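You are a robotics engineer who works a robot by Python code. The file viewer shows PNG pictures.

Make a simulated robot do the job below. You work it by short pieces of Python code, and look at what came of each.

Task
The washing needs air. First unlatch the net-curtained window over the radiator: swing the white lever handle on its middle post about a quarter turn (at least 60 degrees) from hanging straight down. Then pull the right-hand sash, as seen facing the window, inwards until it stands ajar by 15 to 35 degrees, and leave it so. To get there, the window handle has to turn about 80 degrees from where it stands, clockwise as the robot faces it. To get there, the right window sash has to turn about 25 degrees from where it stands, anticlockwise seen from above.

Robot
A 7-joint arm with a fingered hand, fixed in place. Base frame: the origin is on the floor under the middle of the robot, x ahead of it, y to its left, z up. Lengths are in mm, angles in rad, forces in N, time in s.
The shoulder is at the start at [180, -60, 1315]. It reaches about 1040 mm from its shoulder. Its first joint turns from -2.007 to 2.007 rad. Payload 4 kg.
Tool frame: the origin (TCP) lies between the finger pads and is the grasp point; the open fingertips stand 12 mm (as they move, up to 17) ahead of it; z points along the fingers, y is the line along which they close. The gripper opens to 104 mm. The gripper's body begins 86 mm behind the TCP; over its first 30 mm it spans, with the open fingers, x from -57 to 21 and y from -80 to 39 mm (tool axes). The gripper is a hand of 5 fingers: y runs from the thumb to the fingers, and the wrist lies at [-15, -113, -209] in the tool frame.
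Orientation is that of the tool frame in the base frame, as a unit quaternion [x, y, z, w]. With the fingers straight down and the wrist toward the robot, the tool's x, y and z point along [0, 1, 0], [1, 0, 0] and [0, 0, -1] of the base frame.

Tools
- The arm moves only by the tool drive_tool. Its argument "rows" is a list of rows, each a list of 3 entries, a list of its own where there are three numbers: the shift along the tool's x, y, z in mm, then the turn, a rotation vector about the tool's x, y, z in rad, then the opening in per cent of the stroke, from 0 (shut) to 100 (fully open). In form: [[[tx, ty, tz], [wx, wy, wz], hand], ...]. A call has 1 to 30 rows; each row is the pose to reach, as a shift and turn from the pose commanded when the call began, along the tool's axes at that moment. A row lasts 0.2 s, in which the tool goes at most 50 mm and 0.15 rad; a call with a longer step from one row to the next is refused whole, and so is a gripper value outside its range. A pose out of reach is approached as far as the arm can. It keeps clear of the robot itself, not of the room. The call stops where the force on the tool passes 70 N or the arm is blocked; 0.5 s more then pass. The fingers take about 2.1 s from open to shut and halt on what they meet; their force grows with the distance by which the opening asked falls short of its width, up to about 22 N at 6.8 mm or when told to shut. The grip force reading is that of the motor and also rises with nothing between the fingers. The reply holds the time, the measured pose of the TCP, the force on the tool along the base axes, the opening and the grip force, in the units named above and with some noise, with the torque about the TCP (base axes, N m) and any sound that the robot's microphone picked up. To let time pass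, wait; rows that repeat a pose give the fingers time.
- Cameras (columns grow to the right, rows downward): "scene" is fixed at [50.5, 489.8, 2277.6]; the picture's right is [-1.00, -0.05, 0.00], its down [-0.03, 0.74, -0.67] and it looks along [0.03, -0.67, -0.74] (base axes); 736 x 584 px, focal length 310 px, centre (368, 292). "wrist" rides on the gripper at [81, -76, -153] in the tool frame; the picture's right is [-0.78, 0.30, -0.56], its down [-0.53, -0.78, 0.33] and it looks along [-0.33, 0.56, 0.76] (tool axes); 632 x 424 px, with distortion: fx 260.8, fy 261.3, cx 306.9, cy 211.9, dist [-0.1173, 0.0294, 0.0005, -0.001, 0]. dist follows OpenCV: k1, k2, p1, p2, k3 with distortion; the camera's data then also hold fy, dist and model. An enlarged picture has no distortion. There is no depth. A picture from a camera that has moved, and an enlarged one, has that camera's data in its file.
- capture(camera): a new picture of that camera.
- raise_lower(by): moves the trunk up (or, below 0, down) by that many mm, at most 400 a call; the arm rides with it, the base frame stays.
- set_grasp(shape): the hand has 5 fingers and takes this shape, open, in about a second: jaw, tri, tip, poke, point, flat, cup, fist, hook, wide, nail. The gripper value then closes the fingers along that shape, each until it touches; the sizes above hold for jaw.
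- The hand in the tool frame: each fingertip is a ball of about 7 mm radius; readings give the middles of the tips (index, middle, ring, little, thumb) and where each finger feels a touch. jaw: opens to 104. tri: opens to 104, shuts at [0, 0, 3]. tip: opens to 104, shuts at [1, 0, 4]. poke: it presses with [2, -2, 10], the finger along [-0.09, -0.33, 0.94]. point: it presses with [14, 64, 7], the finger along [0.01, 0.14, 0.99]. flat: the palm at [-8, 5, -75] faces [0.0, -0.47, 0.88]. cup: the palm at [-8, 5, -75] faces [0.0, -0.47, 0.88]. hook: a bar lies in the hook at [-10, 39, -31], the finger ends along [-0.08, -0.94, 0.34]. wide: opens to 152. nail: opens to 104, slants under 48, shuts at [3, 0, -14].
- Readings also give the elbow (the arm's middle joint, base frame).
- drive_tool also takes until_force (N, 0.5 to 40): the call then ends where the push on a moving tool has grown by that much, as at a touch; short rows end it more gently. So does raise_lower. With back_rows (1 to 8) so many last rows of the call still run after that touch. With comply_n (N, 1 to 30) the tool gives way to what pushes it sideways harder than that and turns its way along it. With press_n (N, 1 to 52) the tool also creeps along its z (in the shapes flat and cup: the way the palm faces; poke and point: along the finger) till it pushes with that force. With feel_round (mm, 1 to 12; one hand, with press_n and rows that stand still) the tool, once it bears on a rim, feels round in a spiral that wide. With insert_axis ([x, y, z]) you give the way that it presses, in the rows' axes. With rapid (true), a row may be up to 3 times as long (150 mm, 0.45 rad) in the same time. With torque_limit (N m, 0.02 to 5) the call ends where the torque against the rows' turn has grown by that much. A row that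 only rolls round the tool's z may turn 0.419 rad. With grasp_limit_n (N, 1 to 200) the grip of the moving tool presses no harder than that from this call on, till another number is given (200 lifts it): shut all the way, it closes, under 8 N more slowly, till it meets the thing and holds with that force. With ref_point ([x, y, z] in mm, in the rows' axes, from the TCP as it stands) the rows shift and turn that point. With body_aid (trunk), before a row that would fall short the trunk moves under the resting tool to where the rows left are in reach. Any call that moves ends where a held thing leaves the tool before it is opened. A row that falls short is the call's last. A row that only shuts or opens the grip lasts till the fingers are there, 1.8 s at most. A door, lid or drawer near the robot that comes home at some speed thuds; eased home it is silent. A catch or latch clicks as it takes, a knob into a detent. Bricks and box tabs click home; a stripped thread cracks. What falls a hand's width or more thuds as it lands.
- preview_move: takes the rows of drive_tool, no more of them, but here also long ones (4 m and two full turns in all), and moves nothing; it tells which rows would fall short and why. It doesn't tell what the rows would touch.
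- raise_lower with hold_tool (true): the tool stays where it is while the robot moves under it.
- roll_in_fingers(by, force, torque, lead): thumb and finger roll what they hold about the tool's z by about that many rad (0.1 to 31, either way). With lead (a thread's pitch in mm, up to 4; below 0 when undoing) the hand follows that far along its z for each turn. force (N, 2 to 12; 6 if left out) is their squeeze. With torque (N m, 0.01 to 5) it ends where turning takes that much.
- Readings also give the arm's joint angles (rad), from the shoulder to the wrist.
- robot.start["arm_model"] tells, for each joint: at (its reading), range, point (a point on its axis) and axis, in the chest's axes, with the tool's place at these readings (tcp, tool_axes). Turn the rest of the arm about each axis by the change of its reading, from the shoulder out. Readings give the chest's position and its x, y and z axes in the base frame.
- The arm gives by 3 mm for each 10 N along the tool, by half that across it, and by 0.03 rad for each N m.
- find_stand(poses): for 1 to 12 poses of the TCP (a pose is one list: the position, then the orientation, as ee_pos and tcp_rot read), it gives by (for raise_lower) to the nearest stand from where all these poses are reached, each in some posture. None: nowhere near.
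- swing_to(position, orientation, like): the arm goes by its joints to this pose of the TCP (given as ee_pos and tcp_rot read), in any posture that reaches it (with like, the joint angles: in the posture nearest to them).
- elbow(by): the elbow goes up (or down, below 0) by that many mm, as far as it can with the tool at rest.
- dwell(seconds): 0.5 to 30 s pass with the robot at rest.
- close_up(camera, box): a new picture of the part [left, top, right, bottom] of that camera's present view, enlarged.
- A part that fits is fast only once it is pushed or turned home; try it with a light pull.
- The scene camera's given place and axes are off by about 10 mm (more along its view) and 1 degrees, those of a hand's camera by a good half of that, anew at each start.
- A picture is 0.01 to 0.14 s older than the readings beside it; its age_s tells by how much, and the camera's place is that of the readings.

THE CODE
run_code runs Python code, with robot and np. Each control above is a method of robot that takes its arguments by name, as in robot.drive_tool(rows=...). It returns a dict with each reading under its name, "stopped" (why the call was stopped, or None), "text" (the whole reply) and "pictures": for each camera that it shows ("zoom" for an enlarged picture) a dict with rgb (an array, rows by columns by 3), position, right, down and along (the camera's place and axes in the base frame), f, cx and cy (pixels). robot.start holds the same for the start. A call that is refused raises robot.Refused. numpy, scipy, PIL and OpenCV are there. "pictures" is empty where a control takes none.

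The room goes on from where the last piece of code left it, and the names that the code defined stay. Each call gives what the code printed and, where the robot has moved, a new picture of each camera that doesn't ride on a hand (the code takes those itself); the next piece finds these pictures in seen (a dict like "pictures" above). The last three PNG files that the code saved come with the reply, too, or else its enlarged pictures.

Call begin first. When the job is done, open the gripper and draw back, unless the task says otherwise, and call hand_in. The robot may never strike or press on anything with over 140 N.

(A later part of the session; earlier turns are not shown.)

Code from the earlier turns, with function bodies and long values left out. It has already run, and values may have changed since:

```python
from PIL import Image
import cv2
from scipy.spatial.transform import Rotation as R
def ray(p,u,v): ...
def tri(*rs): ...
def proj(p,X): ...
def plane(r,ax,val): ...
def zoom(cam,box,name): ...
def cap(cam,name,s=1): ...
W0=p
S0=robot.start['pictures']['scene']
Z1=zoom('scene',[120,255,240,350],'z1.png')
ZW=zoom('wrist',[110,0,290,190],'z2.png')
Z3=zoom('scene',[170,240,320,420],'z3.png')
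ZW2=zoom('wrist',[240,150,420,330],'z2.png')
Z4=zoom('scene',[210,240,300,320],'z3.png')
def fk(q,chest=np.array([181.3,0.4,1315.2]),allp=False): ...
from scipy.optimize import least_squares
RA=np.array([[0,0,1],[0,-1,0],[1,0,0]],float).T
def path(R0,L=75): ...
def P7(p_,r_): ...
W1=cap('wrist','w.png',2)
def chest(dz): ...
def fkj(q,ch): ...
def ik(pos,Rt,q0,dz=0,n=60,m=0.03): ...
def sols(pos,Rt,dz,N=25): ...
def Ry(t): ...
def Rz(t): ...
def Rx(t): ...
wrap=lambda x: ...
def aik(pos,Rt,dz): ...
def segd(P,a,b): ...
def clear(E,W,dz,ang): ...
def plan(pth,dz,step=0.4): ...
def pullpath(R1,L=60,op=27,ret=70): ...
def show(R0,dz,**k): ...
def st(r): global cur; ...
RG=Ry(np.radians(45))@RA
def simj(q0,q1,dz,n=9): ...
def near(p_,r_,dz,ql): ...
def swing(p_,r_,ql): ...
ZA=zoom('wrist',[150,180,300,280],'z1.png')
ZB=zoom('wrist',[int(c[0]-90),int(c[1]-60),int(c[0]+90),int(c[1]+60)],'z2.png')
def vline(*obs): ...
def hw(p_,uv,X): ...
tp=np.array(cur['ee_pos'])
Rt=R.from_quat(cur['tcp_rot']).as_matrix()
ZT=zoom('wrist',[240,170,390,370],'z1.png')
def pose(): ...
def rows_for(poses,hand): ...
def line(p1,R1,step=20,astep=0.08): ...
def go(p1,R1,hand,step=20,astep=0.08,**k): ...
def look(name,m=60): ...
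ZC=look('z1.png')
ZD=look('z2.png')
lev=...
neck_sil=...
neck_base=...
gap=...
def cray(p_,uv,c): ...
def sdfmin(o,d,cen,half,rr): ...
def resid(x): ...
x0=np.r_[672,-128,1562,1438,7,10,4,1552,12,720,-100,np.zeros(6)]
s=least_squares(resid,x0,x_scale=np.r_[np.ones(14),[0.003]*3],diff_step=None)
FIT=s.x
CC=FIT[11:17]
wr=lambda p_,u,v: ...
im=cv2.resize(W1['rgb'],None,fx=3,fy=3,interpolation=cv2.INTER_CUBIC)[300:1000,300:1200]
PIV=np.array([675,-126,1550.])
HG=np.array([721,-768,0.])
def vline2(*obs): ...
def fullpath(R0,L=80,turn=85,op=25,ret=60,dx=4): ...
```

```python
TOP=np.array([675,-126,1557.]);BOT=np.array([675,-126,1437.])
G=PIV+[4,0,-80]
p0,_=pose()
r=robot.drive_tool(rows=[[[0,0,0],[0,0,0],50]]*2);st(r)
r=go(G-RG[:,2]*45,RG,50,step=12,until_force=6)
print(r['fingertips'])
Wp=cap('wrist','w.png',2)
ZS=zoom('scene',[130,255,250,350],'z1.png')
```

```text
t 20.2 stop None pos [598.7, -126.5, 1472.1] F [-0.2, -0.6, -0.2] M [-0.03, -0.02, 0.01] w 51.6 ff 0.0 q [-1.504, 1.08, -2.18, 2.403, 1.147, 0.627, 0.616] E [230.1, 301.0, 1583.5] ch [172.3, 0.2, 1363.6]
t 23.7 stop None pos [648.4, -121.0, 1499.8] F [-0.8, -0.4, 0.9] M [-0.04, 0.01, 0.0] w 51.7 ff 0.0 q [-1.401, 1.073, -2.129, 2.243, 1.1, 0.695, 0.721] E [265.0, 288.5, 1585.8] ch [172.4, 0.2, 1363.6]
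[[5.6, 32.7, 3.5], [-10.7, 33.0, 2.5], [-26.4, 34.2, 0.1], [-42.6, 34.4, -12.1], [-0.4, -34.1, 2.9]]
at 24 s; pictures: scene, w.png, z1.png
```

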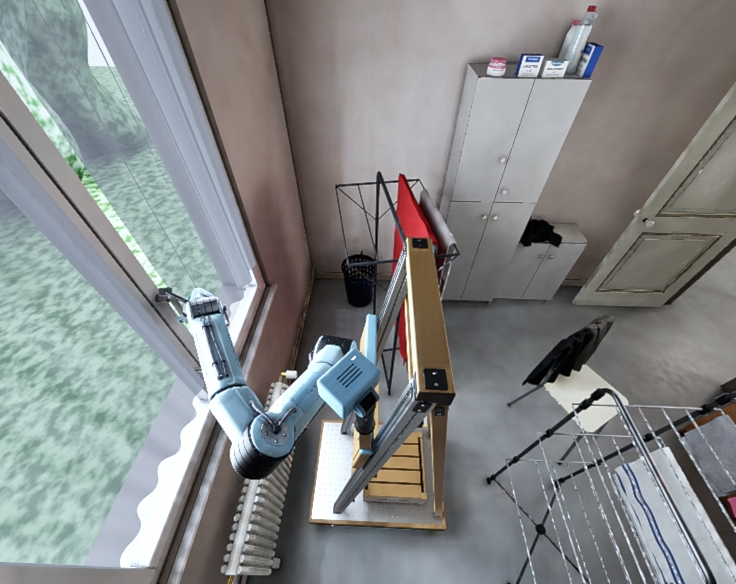

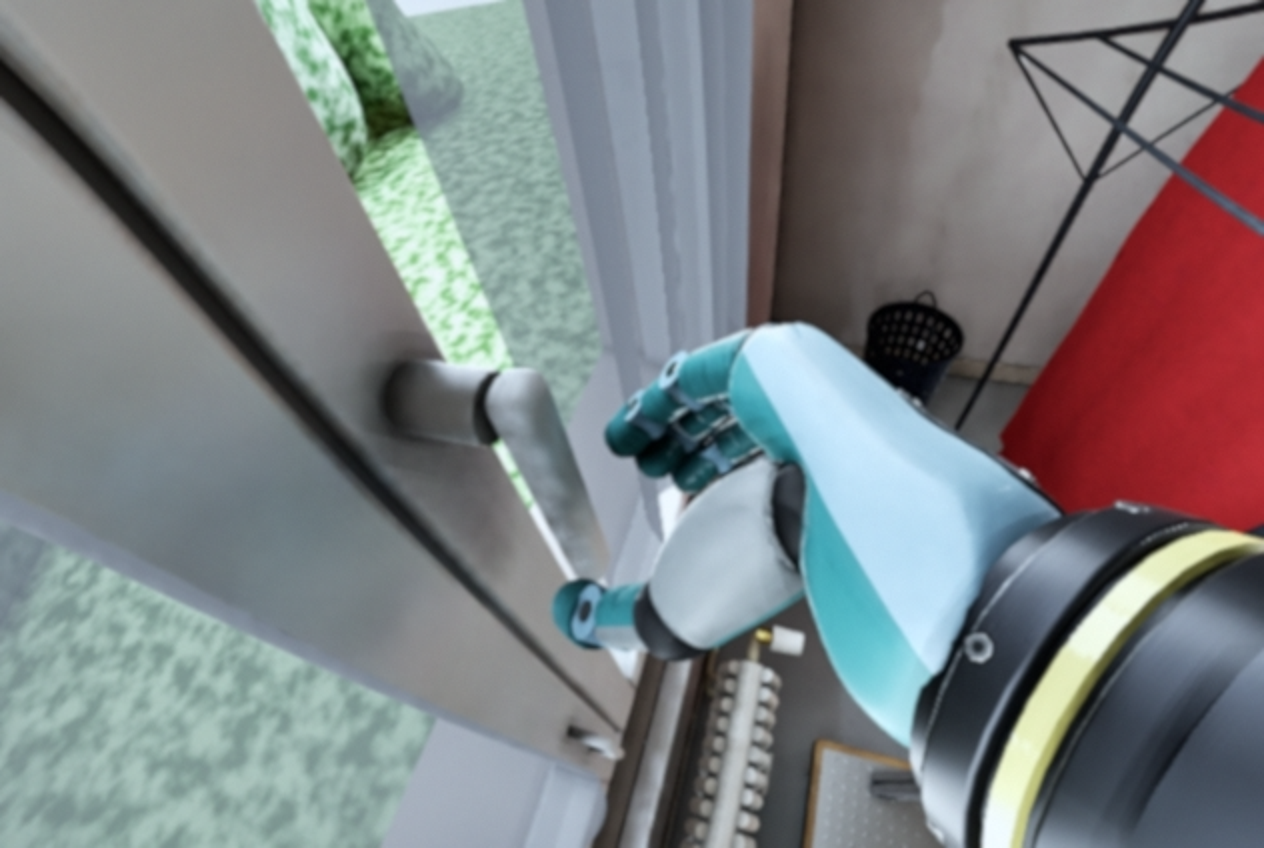

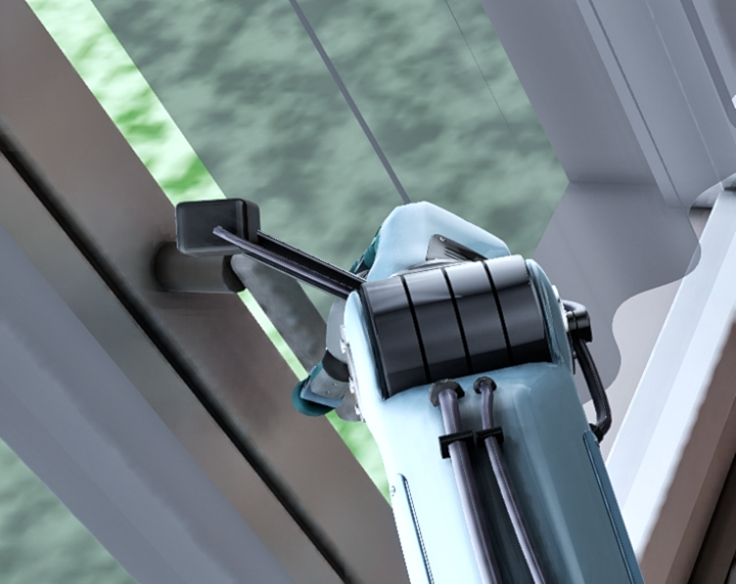

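```python
def oerr(Rt): return np.degrees(R.from_matrix(pose()[1]@Rt.T).as_rotvec())
print(oerr(RG))
r=go(G-RG[:,2]*22,RG,50,step=8,until_force=5);print(oerr(RG))
if not r['stopped']:
    r=go(G,RG,50,step=6,until_force=5);print(oerr(RG))
print(r['text'])
def cproj(p_,X):
    B=np.array([p_['right'],p_['down'],p_['along']]).T;B2=B@R.from_rotvec(CC[3:]).as_matrix()
    q=dict(p_);q['position']=p_['position']+B@CC[:3];q['right'],q['down'],q['along']=B2.T
    return proj(q,X)
def handview(name,pts=(),box=[210,130,420,350]):
    Z=zoom('wrist',box,name);im=cv2.resize(Z['rgb'],None,fx=2,fy=2,interpolation=cv2.INTER_CUBIC)
    for X in pts:
        c=cproj(Z,X)*2;cv2.circle(im,(int(c[0]),int(c[1])),5,(255,0,0),2)
    Image.fromarray(im).save(name);return Z
handview('z1.png',[TOP,BOT,pose()[0]]);
```

```text
[ 0.256 -0.028 -0.018]
t 25.8 stop None pos [664.9, -128.6, 1487.3] F [0.3, -0.9, -0.6] M [0.01, 0.0, -0.01] w 51.7 ff 0.0 q [-1.365, 1.056, -2.066, 2.232, 1.14, 0.651, 0.707] E [282.0, 286.2, 1592.9] ch [172.5, 0.1, 1363.5]
[ 0.256 -0.028 -0.018]
t 27.1 stop None pos [677.5, -125.3, 1469.7] F [0.5, -0.1, 0.3] M [0.02, 0.02, 0.02] w 51.7 ff 0.0 q [-1.346, 1.066, -2.007, 2.232, 1.176, 0.613, 0.71] E [284.9, 283.6, 1583.7] ch [172.5, 0.2, 1363.5]
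[-0.405 -0.178  0.08 ]
time: 27.1
ee_pos: [677.5, -125.3, 1469.7]
tcp_rot: [0.923, 0.002, 0.384, 0.003]
ft_force: [0.5, -0.1, 0.3]
moment: [0.02, 0.02, 0.02]
width: 51.7
finger_force: 0.0
shape: jaw
fingertips: [[5.6, 32.7, 3.5], [-10.7, 33.0, 2.5], [-26.4, 34.2, 0.1], [-42.6, 34.4, -12.1], [-0.4, -34.1, 2.9]]
joint angles: [-1.346, 1.066, -2.007, 2.232, 1.176, 0.613, 0.71]
elbow: [284.9, 283.6, 1583.7]
joints allow a turn about the tool's z of: [2.793, -0.175]
trunk travel left (down, up): [-900.0, 10.0]
chest position: [172.5, 0.2, 1363.5]
chest axes: [[1.0, 0.0, -0.0006], [0.0, 1.0, -0.0003], [0.0006, 0.0003, 1.0]]
at 27 s; pictures: scene, z1.png
```

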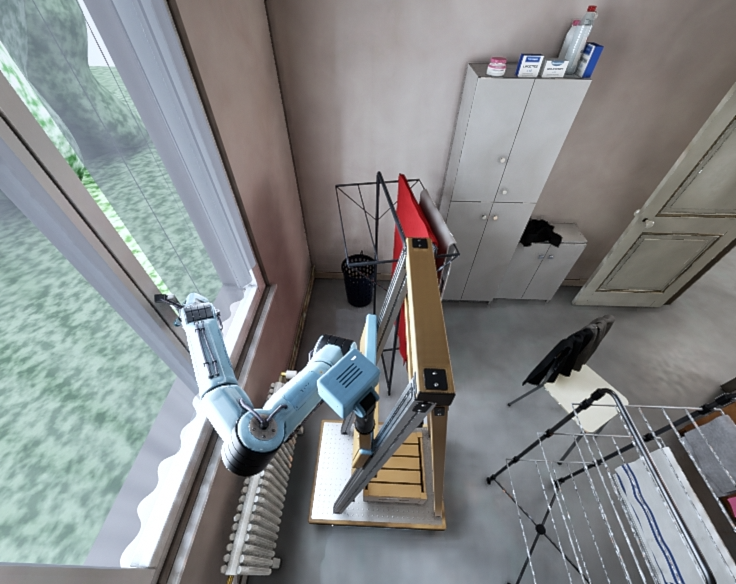

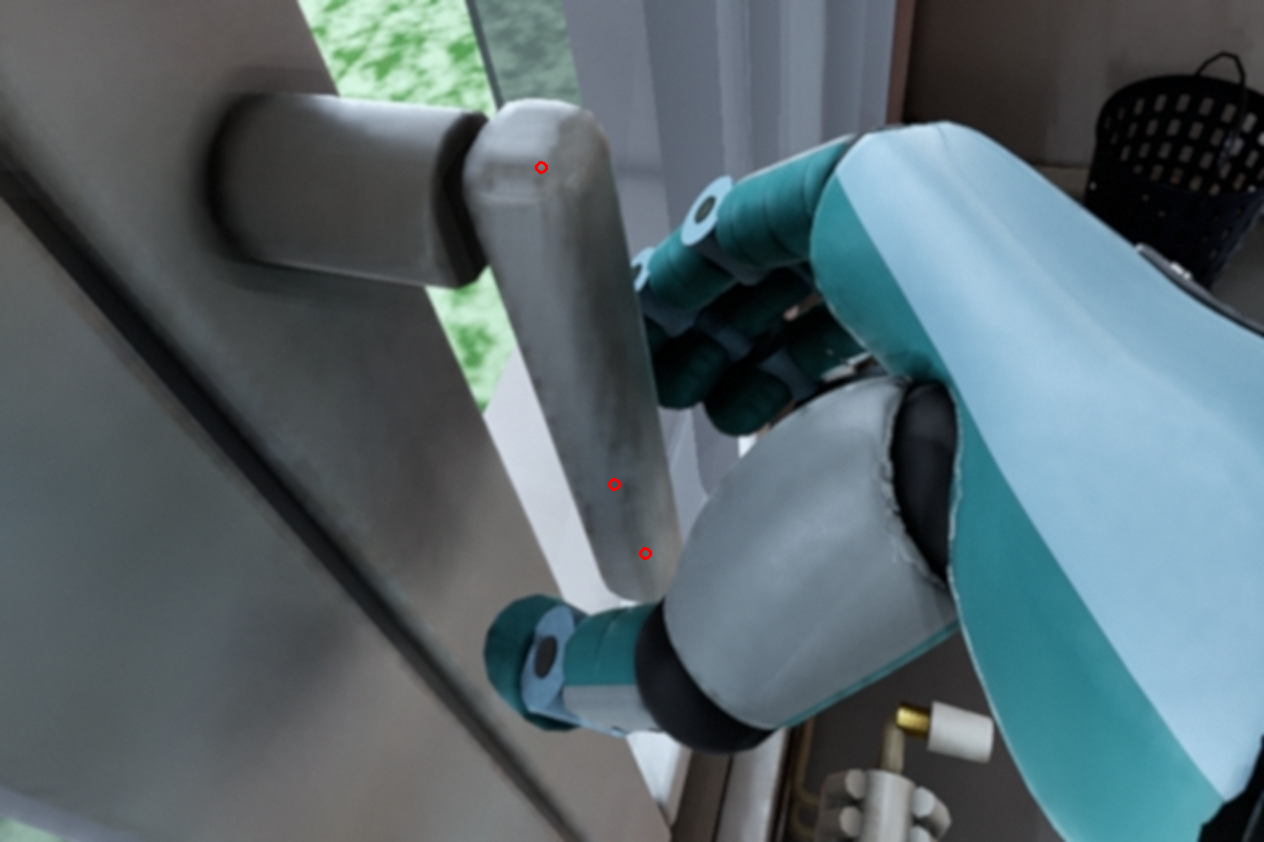

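```python
r=go(G+[1,0,0],RG,50,step=3,until_force=5)
r=robot.drive_tool(rows=[[[0,0,0],[0,0,0],0]]*4);cur=r;print(r['text'])
handview('z1.png',[TOP,BOT,pose()[0]]);
```

```text
t 27.8 stop None pos [680.8, -127.3, 1469.8] F [-0.4, 0.6, 0.1] M [0.01, -0.01, -0.01] w 51.7 ff 0.0 q [-1.339, 1.061, -2.002, 2.224, 1.175, 0.618, 0.716] E [288.6, 282.2, 1586.3] ch [172.5, 0.1, 1363.5]
time: 30.6
ee_pos: [681.2, -127.3, 1469.9]
tcp_rot: [0.924, 0.002, 0.381, -0.001]
ft_force: [1.6, 0.4, -0.1]
mean force: [0.3, 0.09, 0.08]
moment: [-0.06, 0.05, 0.12]
width: 10.2
finger_force: 21.8
shape: jaw
fingertips: [[6.8, 7.5, 4.1], [-12.7, 13.2, 2.7], [-27.7, 11.7, 0.1], [-43.1, 7.8, -12.2], [-0.3, -16.2, 3.3]]
touch: [[4.7, 7.0, -5.2], [-12.6, 7.8, 2.8], [-26.8, 7.8, 2.0], -, [-1.5, -12.3, 0.8]]
joint angles: [-1.339, 1.058, -2.002, 2.222, 1.175, 0.618, 0.71]
elbow: [288.8, 284.7, 1586.5]
joints allow a turn about the tool's z of: [2.793, -0.175]
trunk travel left (down, up): [-900.0, 10.0]
chest position: [172.7, 0.2, 1363.5]
chest axes: [[1.0, 0.0, -0.0007], [0.0, 1.0, -0.0003], [0.0007, 0.0003, 1.0]]
at 31 s; pictures: scene, z1.png
```

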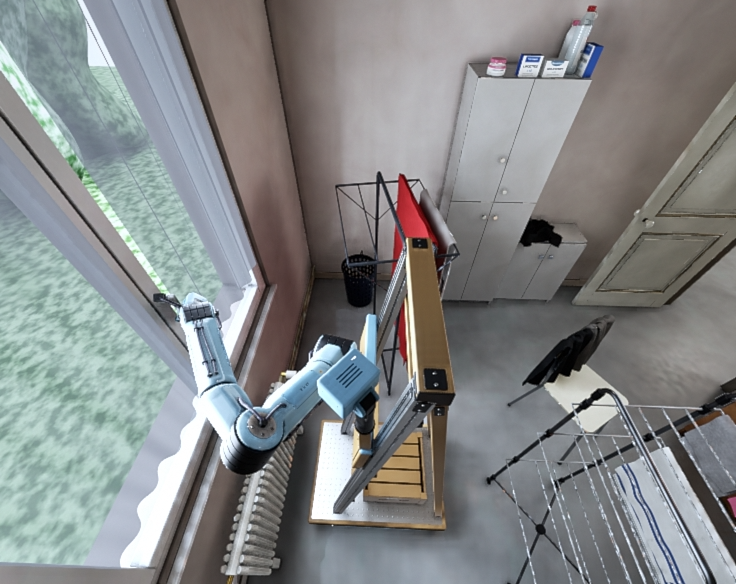

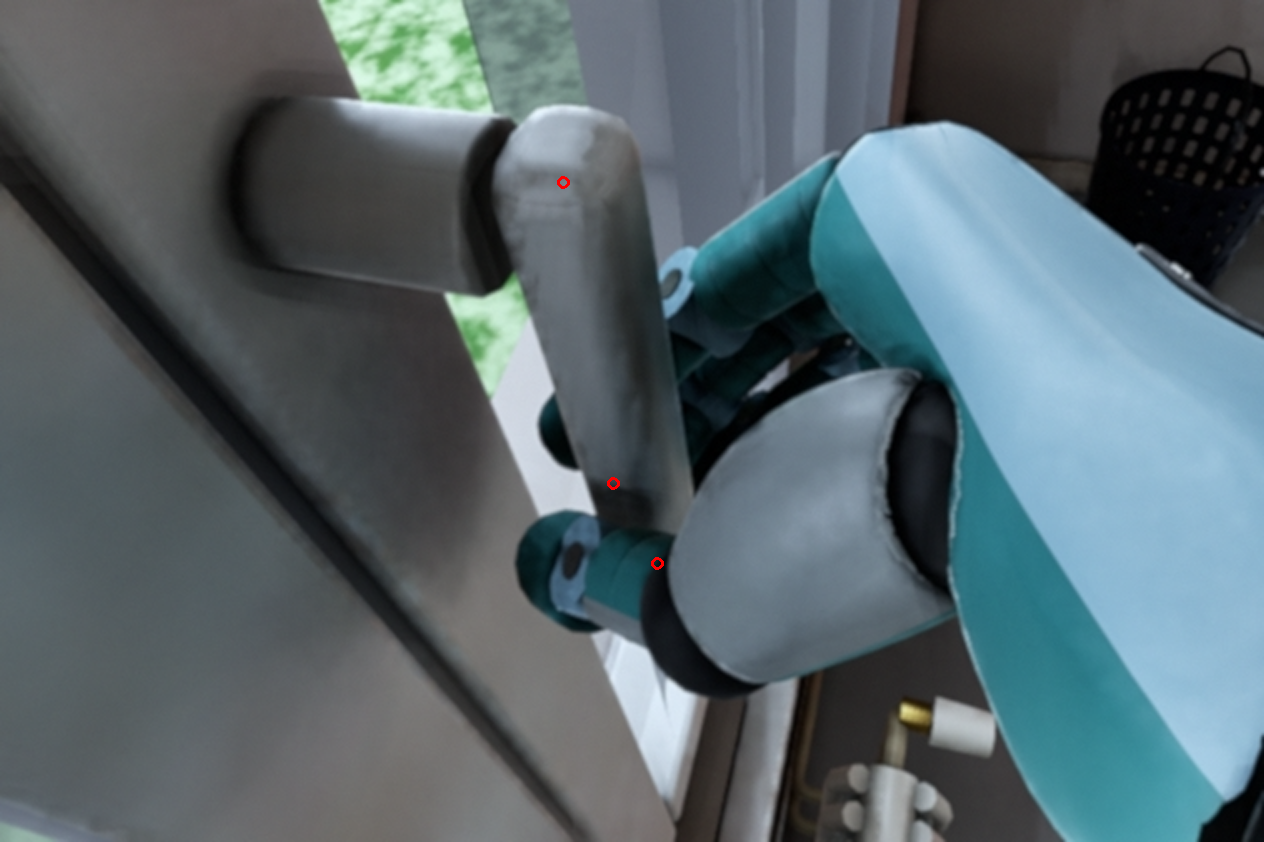

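```python
PIV=np.array([675,-125.5,1550.])
PG,RGm=pose()
def hang(): return np.degrees(R.from_matrix(pose()[1]@RGm.T).as_rotvec())
def turn(deg,step=3,**k):
    p0,R0_=pose();n=int(np.ceil(abs(deg)/step));ps=[]
    for a in np.linspace(0,deg,n+1)[1:]:
        M=Rx(np.radians(a));ps.append((PIV+M@(p0-PIV),M@R0_))
    r=robot.drive_tool(rows=rows_for(ps,0),**k);st(r)
    print([l for l in r['text'].split('\n') if l.startswith(('touch','fingert','sound','joints allow','stop'))])
    p1=pose()[0];v=p1-PIV;print('hand rot',hang(),'pos angle',np.degrees(np.arctan2(v[1],-v[2])),'radius',np.hypot(v[1],v[2]));return r
r=turn(20,step=2.5,until_force=25)
print(r['text'])
handview('z1.png');
```

```text
t 32.8 stop None pos [681.7, -100.5, 1475.9] F [1.1, -3.2, -2.1] M [-0.06, 0.04, 0.12] w 9.9 ff 22.2 q [-1.332, 0.939, -2.026, 2.166, 1.155, 0.86, 0.855] E [286.7, 253.1, 1631.0] ch [172.5, -0.2, 1364.0]
['fingertips: [[6.8, 7.5, 4.1], [-12.7, 13.2, 2.7], [-27.7, 12.8, 0.3], [-43.1, 7.8, -12.2], [-0.3, -16.2, 3.3]]', 'touch: [[5.2, 9.1, -6.6], [-12.0, 8.6, 2.4], [-26.9, 9.1, 0.8], -, [-1.0, -11.3, 1.0]]', "joints allow a turn about the tool's z of: [2.618, -0.349]"]
hand rot [19.878 -0.038 -0.149] pos angle 18.643464689912566 radius 78.20364441635688
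time: 32.8
ee_pos: [681.7, -100.5, 1475.9]
tcp_rot: [0.91, -0.065, 0.376, -0.16]
ft_force: [1.1, -3.2, -2.1]
moment: [-0.06, 0.04, 0.12]
width: 9.9
finger_force: 22.2
shape: jaw
fingertips: [[6.8, 7.5, 4.1], [-12.7, 13.2, 2.7], [-27.7, 12.8, 0.3], [-43.1, 7.8, -12.2], [-0.3, -16.2, 3.3]]
touch: [[5.2, 9.1, -6.6], [-12.0, 8.6, 2.4], [-26.9, 9.1, 0.8], -, [-1.0, -11.3, 1.0]]
joint angles: [-1.332, 0.939, -2.026, 2.166, 1.155, 0.86, 0.855]
elbow: [286.7, 253.1, 1631.0]
joints allow a turn about the tool's z of: [2.618, -0.349]
trunk travel left (down, up): [-900.0, 10.0]
chest position: [172.5, -0.2, 1364.0]
chest axes: [[1.0, 0.0, -0.0007], [0.0, 1.0, 0.0], [0.0007, 0.0, 1.0]]
at 33 s; pictures: scene, z1.png
```

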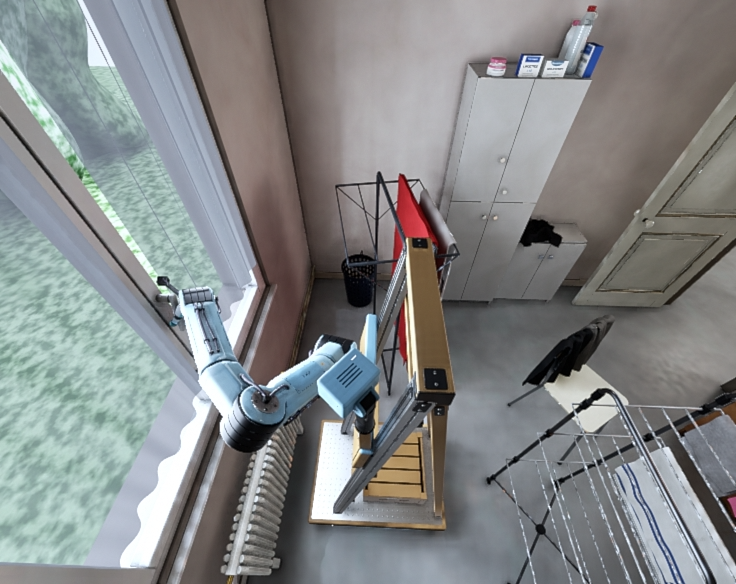

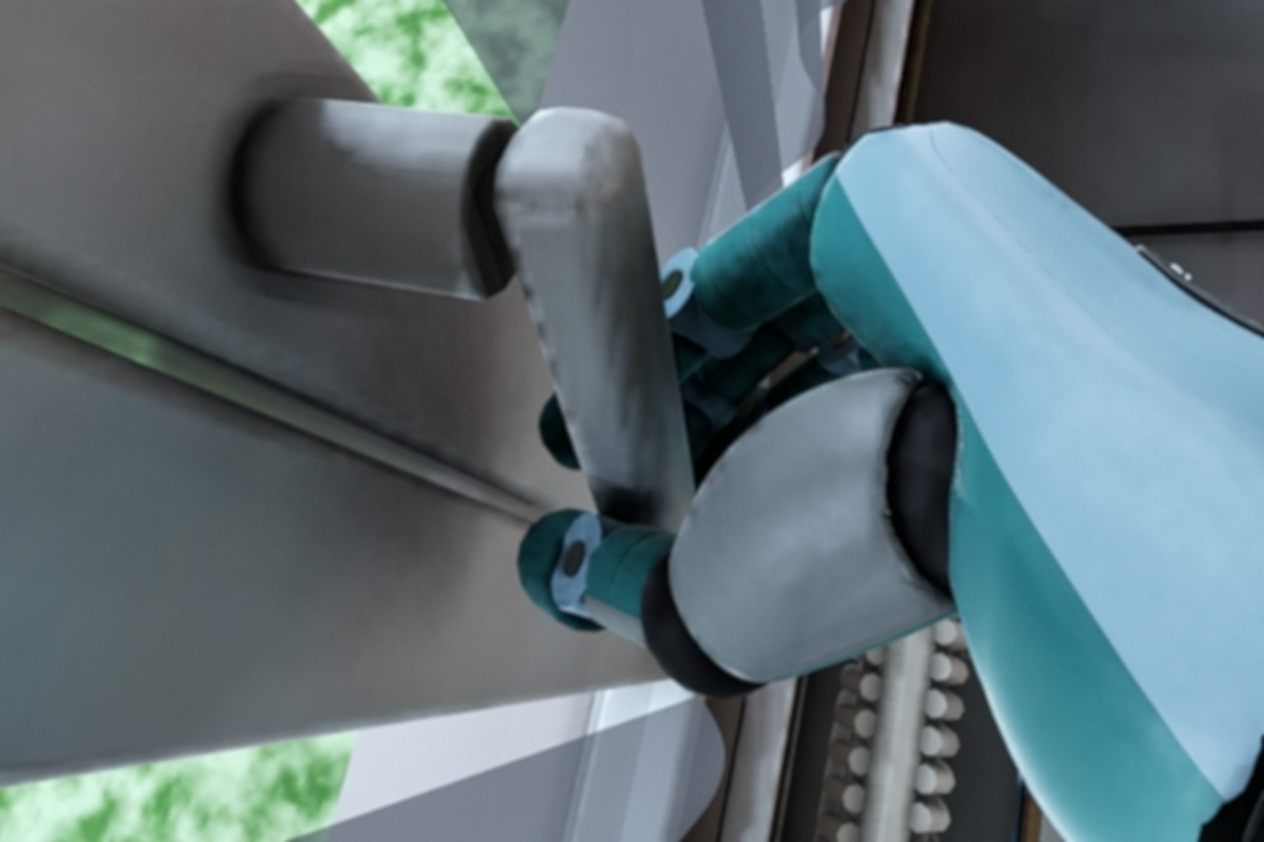

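```python
r=turn(35,step=2.5,until_force=15)
handview('z1.png');
```

```text
t 36.1 stop None pos [681.7, -61.7, 1502.1] F [1.1, -0.2, -3.8] M [-0.06, -0.02, 0.13] w 9.8 ff 22.0 q [-1.318, 0.66, -1.993, 2.098, 1.203, 1.154, 1.075] E [269.3, 170.7, 1709.5] ch [172.6, -0.3, 1363.9]
['fingertips: [[6.8, 7.5, 4.1], [-10.8, 13.0, 2.2], [-27.7, 12.8, 0.3], [-43.1, 7.8, -12.2], [0.0, -15.7, 2.5]]', 'touch: [[5.6, 9.2, -5.7], [-11.4, 8.7, 3.6], [-27.4, 8.7, 0.6], -, [-2.1, -11.5, 0.7]]', "joints allow a turn about the tool's z of: [2.443, -3.316]"]
hand rot [54.823 -0.085 -0.164] pos angle 53.10137546786259 radius 79.78001002757526
at 36 s; pictures: scene, z1.png
```

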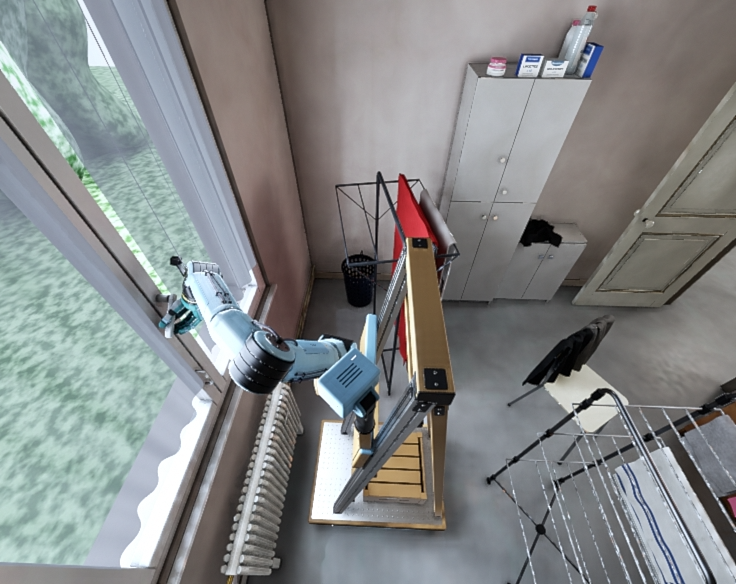

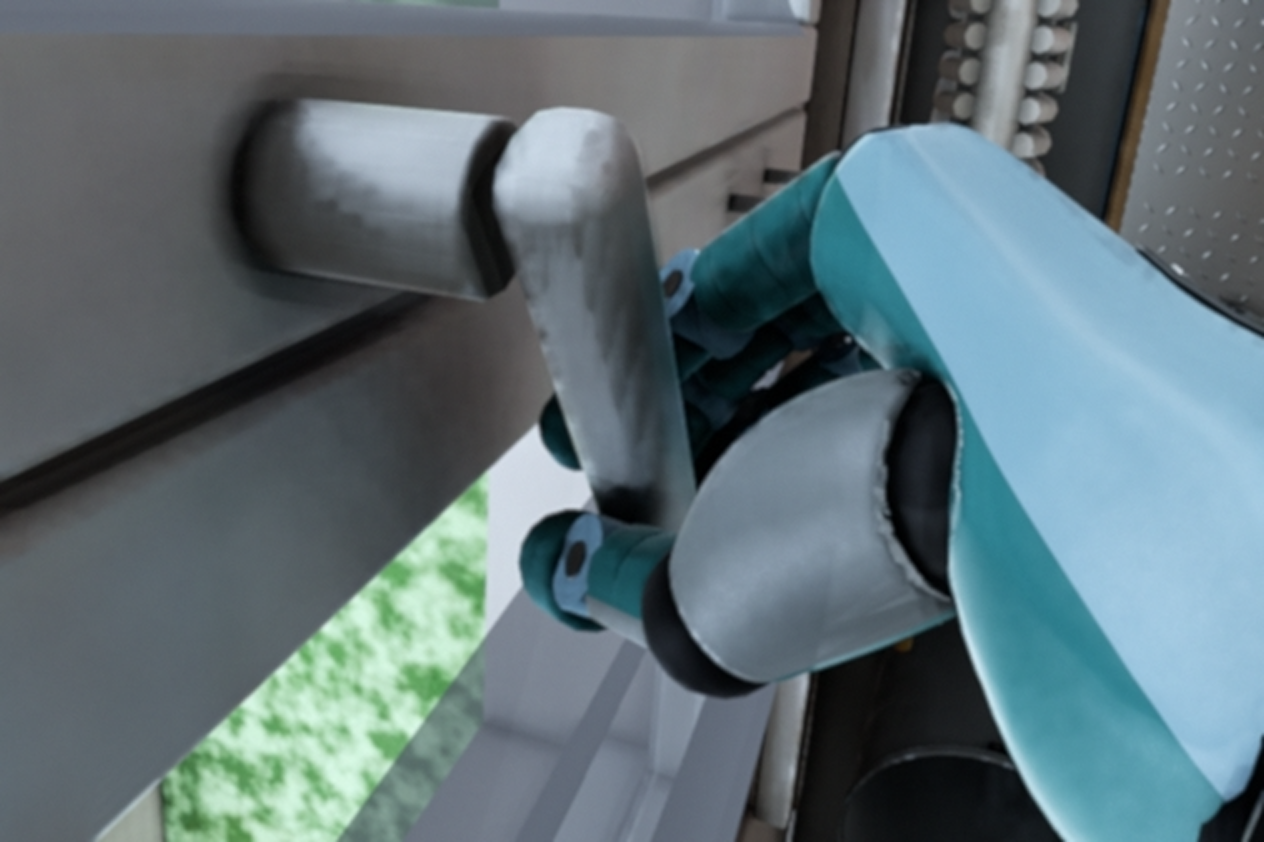

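```python
r=turn(28.5,step=2,until_force=10)
handview('z1.png');
W5=cap('wrist','w.png',2)
ZS=zoom('scene',[120,255,240,360],'z2.png')
```

```text
t 39.7 stop None pos [680.7, -46.4, 1540.3] F [1.9, 1.8, -2.5] M [0.01, -0.1, 0.07] w 9.8 ff 22.2 q [-1.271, 0.419, -1.901, 2.079, 1.311, 1.318, 1.236] E [253.2, 81.6, 1755.5] ch [172.7, -0.1, 1363.9]
['fingertips: [[6.8, 7.5, 4.1], [-10.8, 13.0, 2.2], [-27.7, 12.8, 0.3], [-43.1, 7.8, -12.2], [0.0, -15.7, 2.5]]', 'touch: [[4.2, 9.8, -6.0], [-10.2, 9.3, 3.3], [-26.6, 9.1, 1.1], -, [-2.1, -11.1, 1.2]]', "joints allow a turn about the tool's z of: [2.269, -2.443]"]
hand rot [83.702  0.035 -0.161] pos angle 83.00874787386057 radius 79.69253415471239
at 40 s; pictures: scene, z1.png, w.png, z2.png
```

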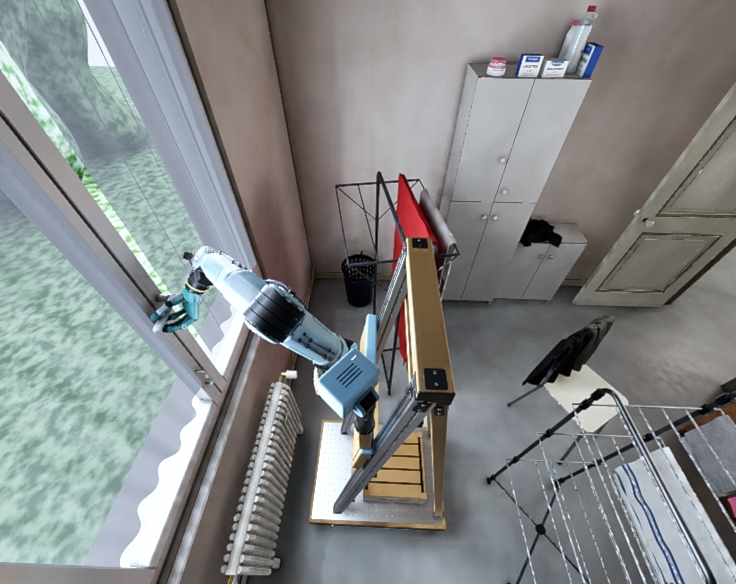

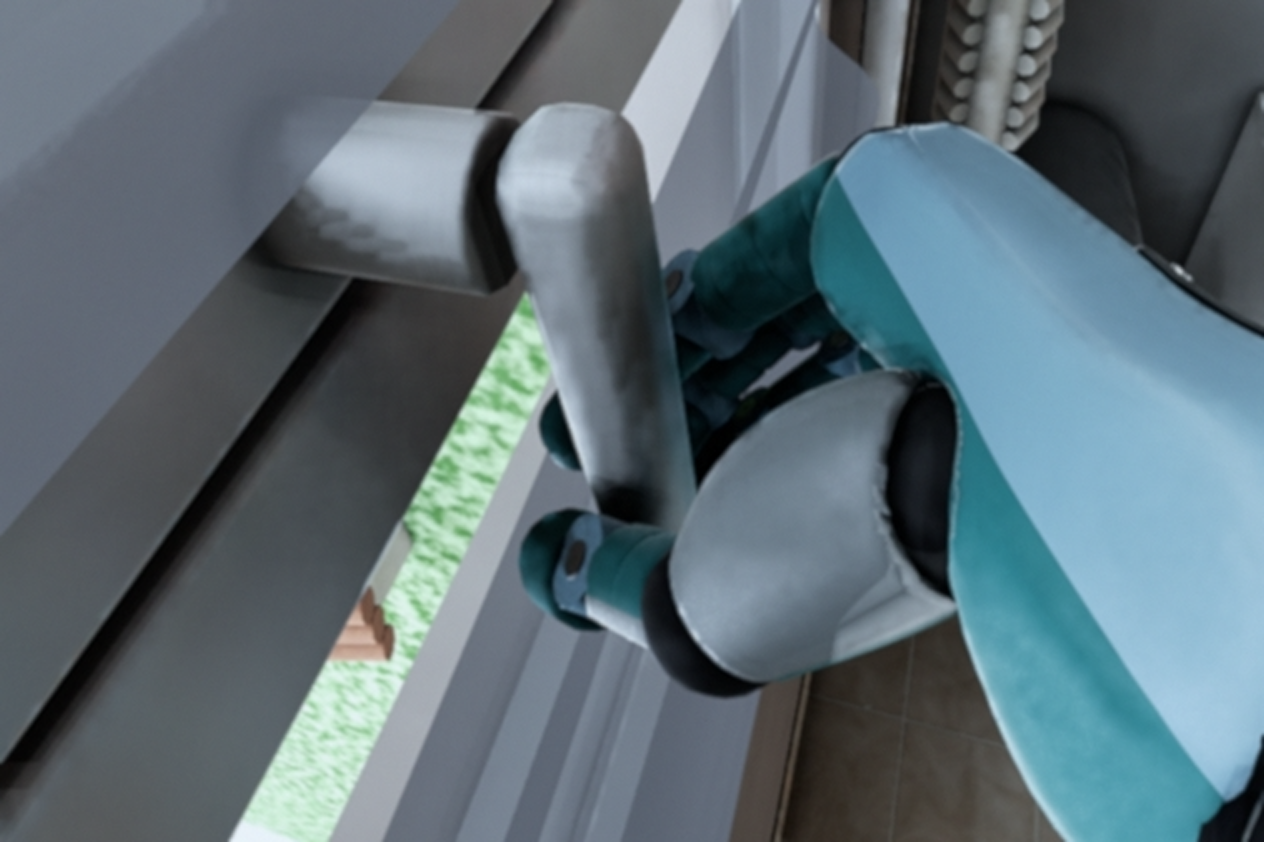

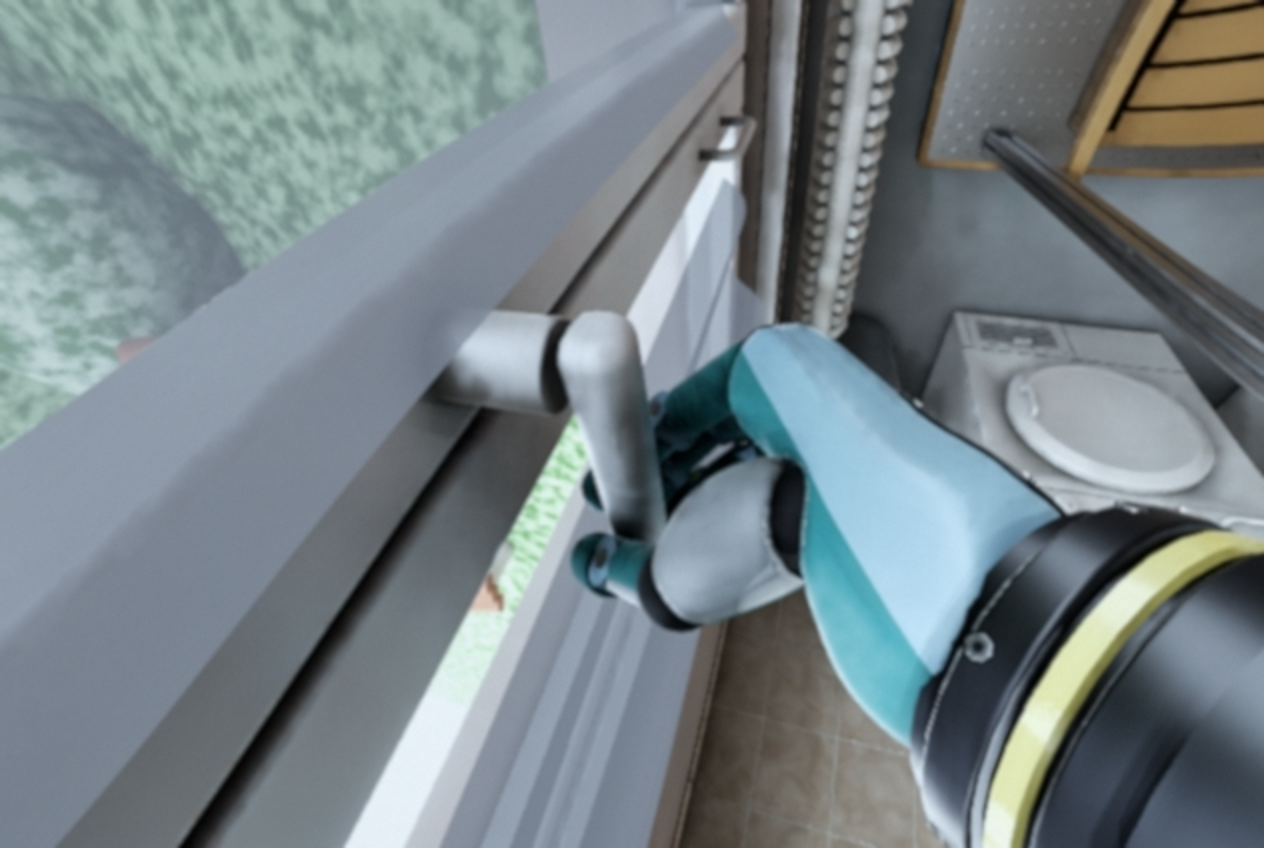

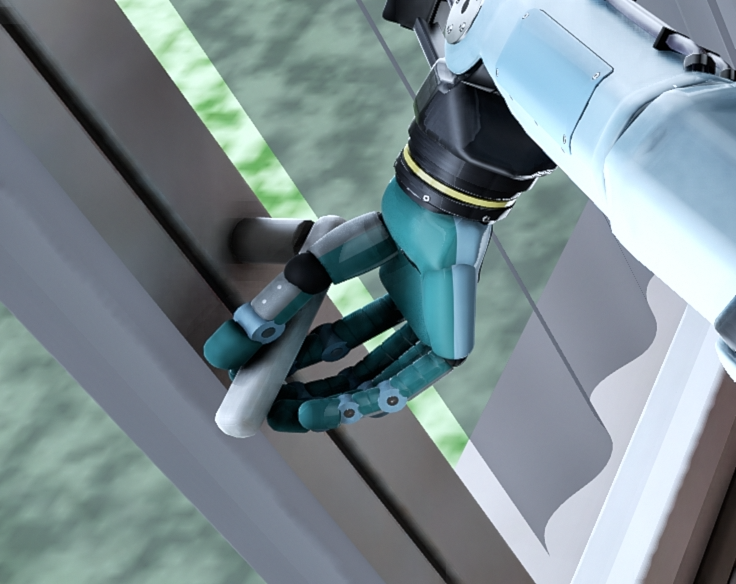

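```python
PT0,RT0=pose()
def sang():
    a=PT0-HG;b=pose()[0]-HG
    return np.degrees(np.arctan2(b[1],b[0])-np.arctan2(a[1],a[0])),np.hypot(*b[:2])-np.hypot(*a[:2])
def pullposes(deg,step):
    p0,R0_=pose();n=int(np.ceil(abs(deg)/step));ps=[]
    for a in np.linspace(0,deg,n+1)[1:]:
        M=Rz(np.radians(a));ps.append((HG+M@(p0-HG),M@R0_))
    return ps
def pull(deg,step=0.4,**k):
    r=robot.drive_tool(rows=rows_for(pullposes(deg,step),0),**k);st(r)
    print([l for l in r['text'].split('\n') if not l.startswith(('time','ee_pos','tcp_rot','ft_f','moment','width','finger_f','shape','joint an','elbow','trunk','chest'))])
    print('sash angle, radial err',sang(),'hand rot',np.degrees(R.from_matrix(pose()[1]@RT0.T).as_rotvec()));return r
print(robot.preview_move(rows=rows_for(pullposes(26,1),0))['text'])
r=pull(3,step=0.25,until_force=25)
handview('z1.png');
ZS=zoom('scene',[120,255,240,360],'z2.png')
```

```text
every row is in reach
fingertips at the last pose, as now bent (base frame): [[376.0, -135.0, 1532.0], [359.0, -131.0, 1525.0], [342.0, -128.0, 1524.0], [324.0, -134.0, 1528.0], [368.0, -132.0, 1555.0]]
t 42.8 stop None pos [642.2, -49.6, 1540.5] F [0.7, -0.7, -2.2] M [-0.07, -0.16, 0.13] w 9.8 ff 21.9 q [-1.358, 0.435, -2.047, 2.147, 1.279, 1.4, 1.157] E [238.0, 86.2, 1758.5] ch [171.8, -0.6, 1364.2]
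['fingertips: [[7.2, 6.0, 3.6], [-10.8, 13.0, 2.2], [-27.7, 12.8, 0.3], [-43.1, 7.8, -12.2], [1.9, -16.2, 3.4]]', 'touch: [[5.1, 7.5, -6.0], [-10.7, 7.7, 2.8], [-27.1, 7.8, 1.1], -, [-0.8, -12.0, -0.1]]', "joints allow a turn about the tool's z of: [2.269, -1.396]"]
sash angle, radial err (np.float64(3.063105710545089), np.float64(-0.015670042109604765)) hand rot [-0.144 -0.405  2.749]
at 43 s; pictures: scene, z1.png, z2.png
```

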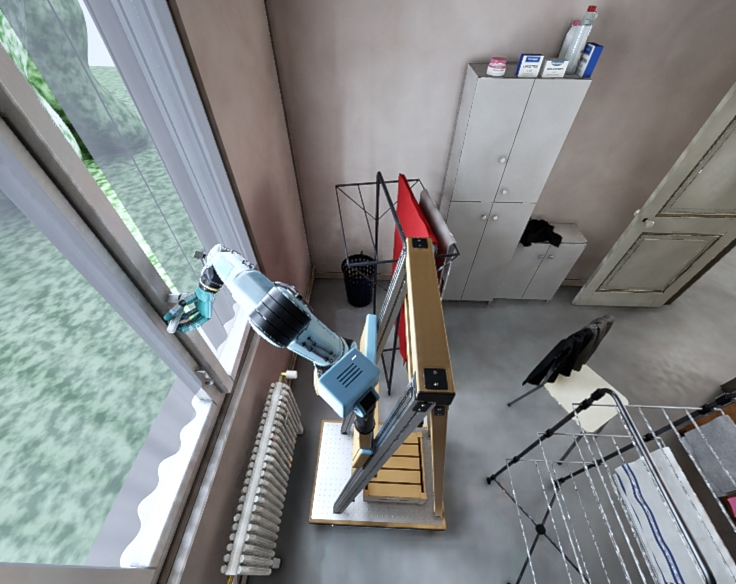

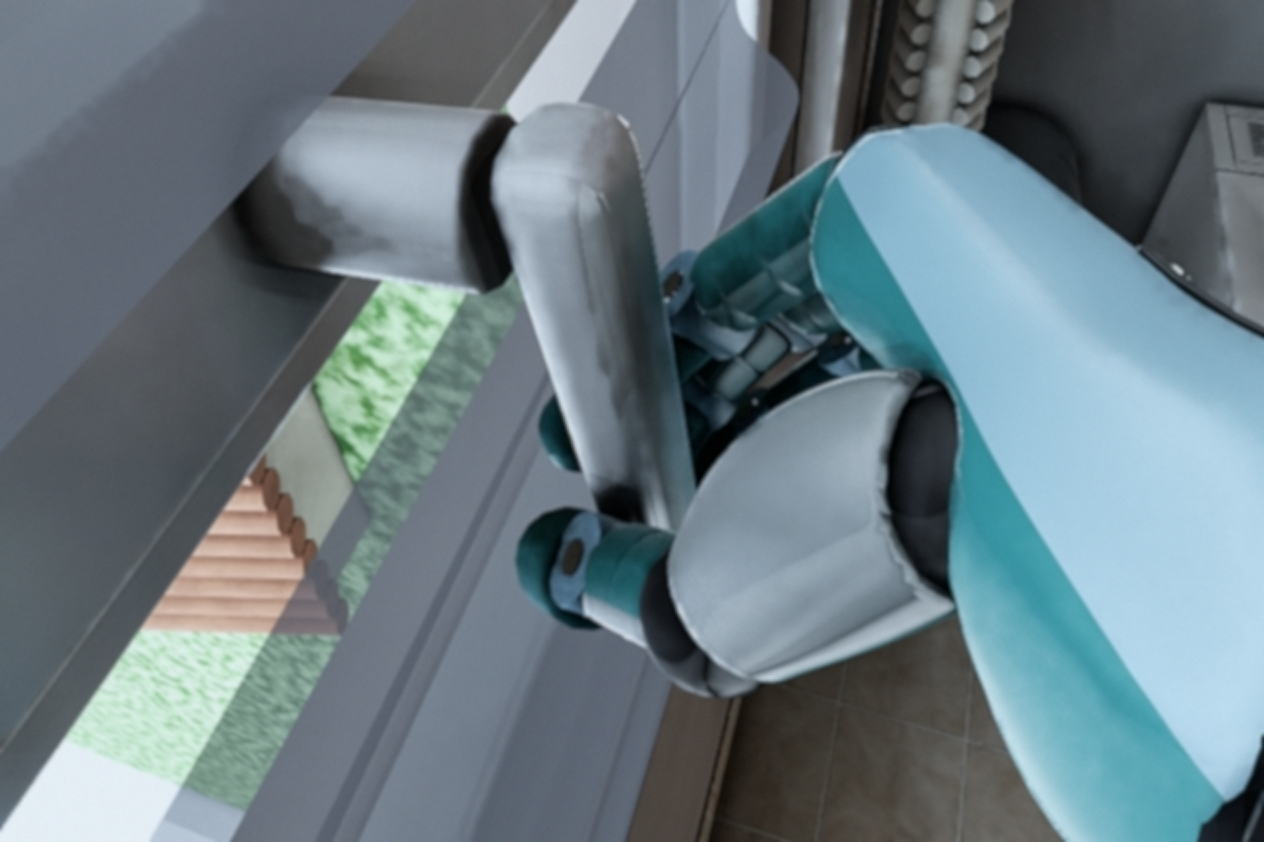

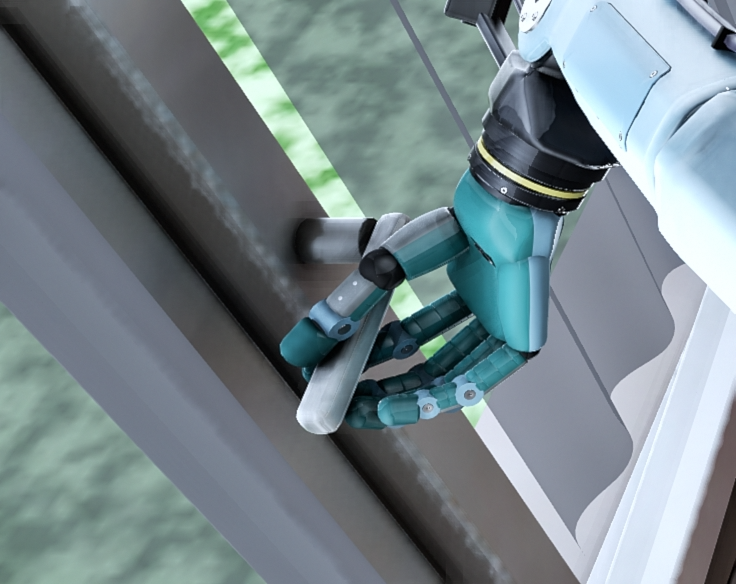

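```python
r=pull(10,step=0.4,until_force=15)
handview('z1.png');
ZS=zoom('scene',[100,180,400,460],'z2.png')
```

```text
t 48.2 stop None pos [520.7, -74.2, 1540.3] F [0.2, 1.4, -1.0] M [-0.06, -0.09, 0.1] w 9.9 ff 21.8 q [-1.422, 0.459, -2.382, 2.274, 1.063, 1.689, 0.88] E [221.4, 95.9, 1756.7] ch [171.5, -0.4, 1364.2]
['fingertips: [[4.2, 6.2, 3.3], [-10.0, 12.5, 3.3], [-27.0, 13.2, 0.3], [-43.1, 7.8, -12.2], [0.6, -14.8, 1.7]]', 'touch: [[3.4, 8.7, -5.5], [-10.4, 7.5, 3.0], [-27.5, 8.5, 0.0], -, [-1.4, -12.3, -2.6]]', "joints allow a turn about the tool's z of: [2.443, -0.873]"]
sash angle, radial err (np.float64(12.906883550856552), np.float64(-0.5897599015319201)) hand rot [ 0.196 -0.209 12.493]
at 48 s; pictures: scene, z1.png, z2.png
```

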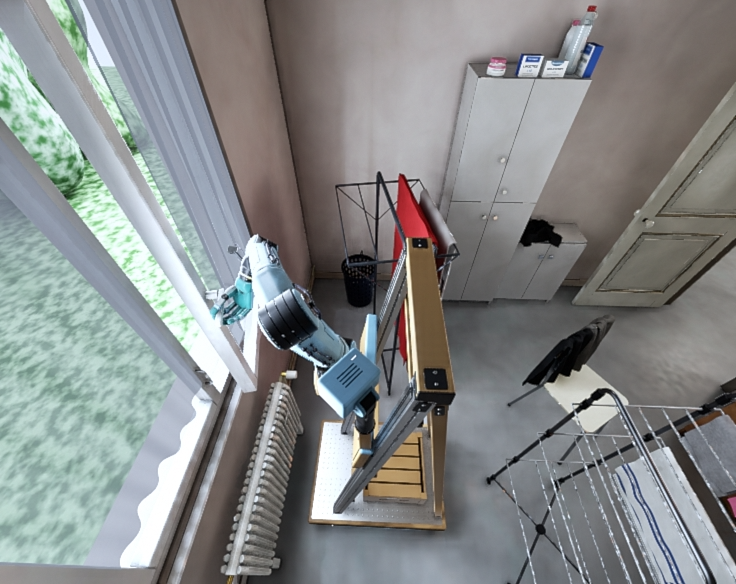

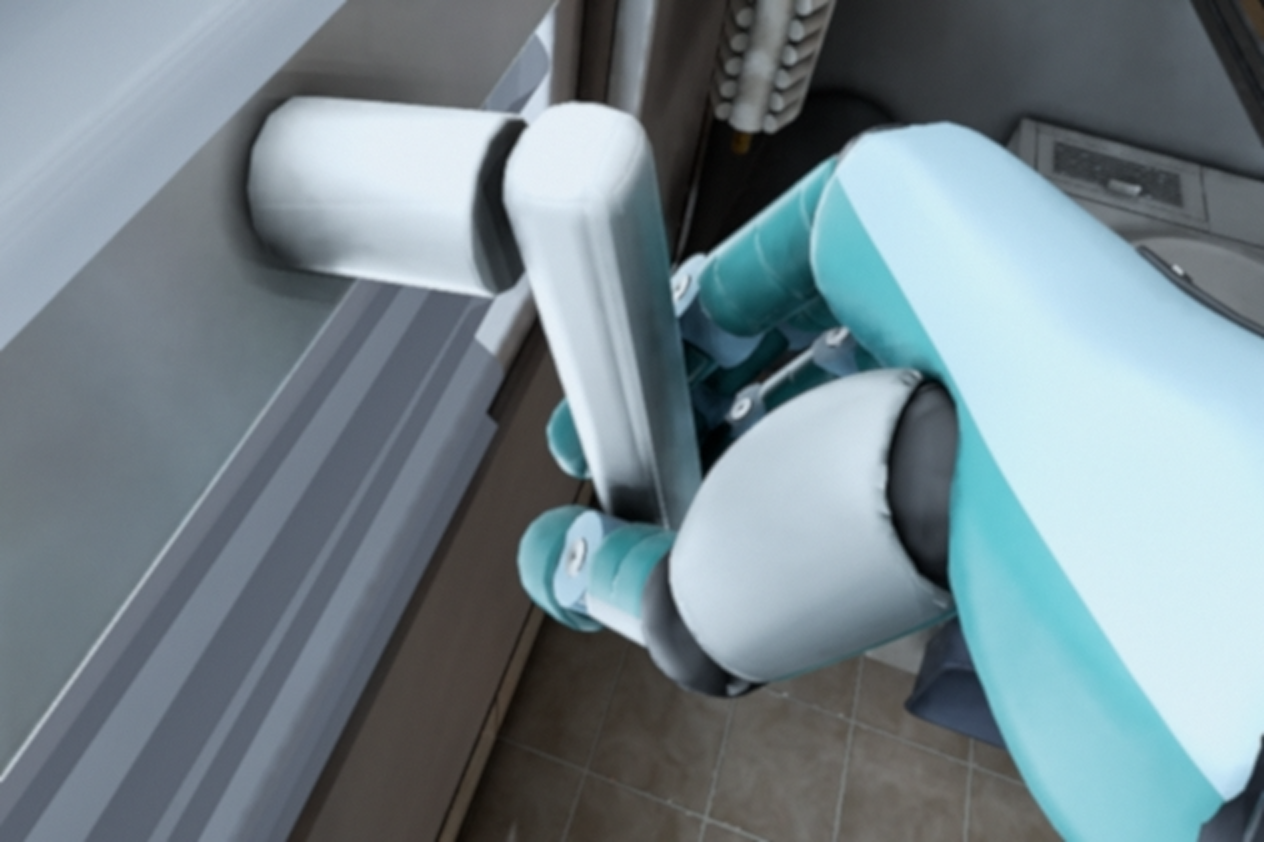

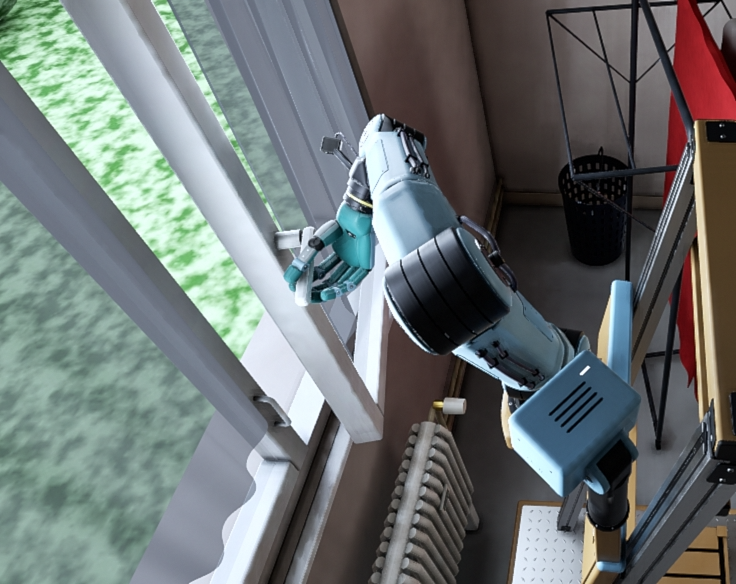

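```python
r=pull(6,step=0.4,until_force=12)
ps=pullposes(6,0.5);pe,Re=ps[-1]
ps+= [(pe-Re[:,2]*s,Re) for s in (15,30,45,60,80)]
print(robot.preview_move(rows=rows_for(ps,0))['text'])
```

```text
t 51.8 stop None pos [448.8, -98.4, 1540.9] F [-1.2, 5.7, -1.0] M [-0.06, -0.04, 0.07] w 10.3 ff 22.4 q [-1.41, 0.424, -2.543, 2.297, 0.862, 1.813, 0.686] E [217.1, 78.5, 1766.9] ch [171.2, -0.2, 1364.4]
['fingertips: [[6.3, 6.3, 2.7], [-9.7, 12.8, 3.5], [-27.0, 13.2, 0.3], [-43.1, 7.8, -12.2], [-0.1, -13.5, 1.9]]', 'touch: [[4.9, 9.3, -7.4], [-10.6, 7.7, 3.0], [-27.2, 8.3, 0.1], -, [-1.8, -11.4, -2.7]]', "joints allow a turn about the tool's z of: [1.047, -0.873]"]
sash angle, radial err (np.float64(18.925759468995146), np.float64(0.0874070039229764)) hand rot [-0.266 -0.239 18.534]
every row is in reach
fingertips at the last pose, as now bent (base frame): [[359.0, -206.0, 1540.0], [344.0, -201.0, 1532.0], [327.0, -198.0, 1531.0], [308.0, -204.0, 1536.0], [352.0, -203.0, 1560.0]]
at 52 s; pictures: scene
```

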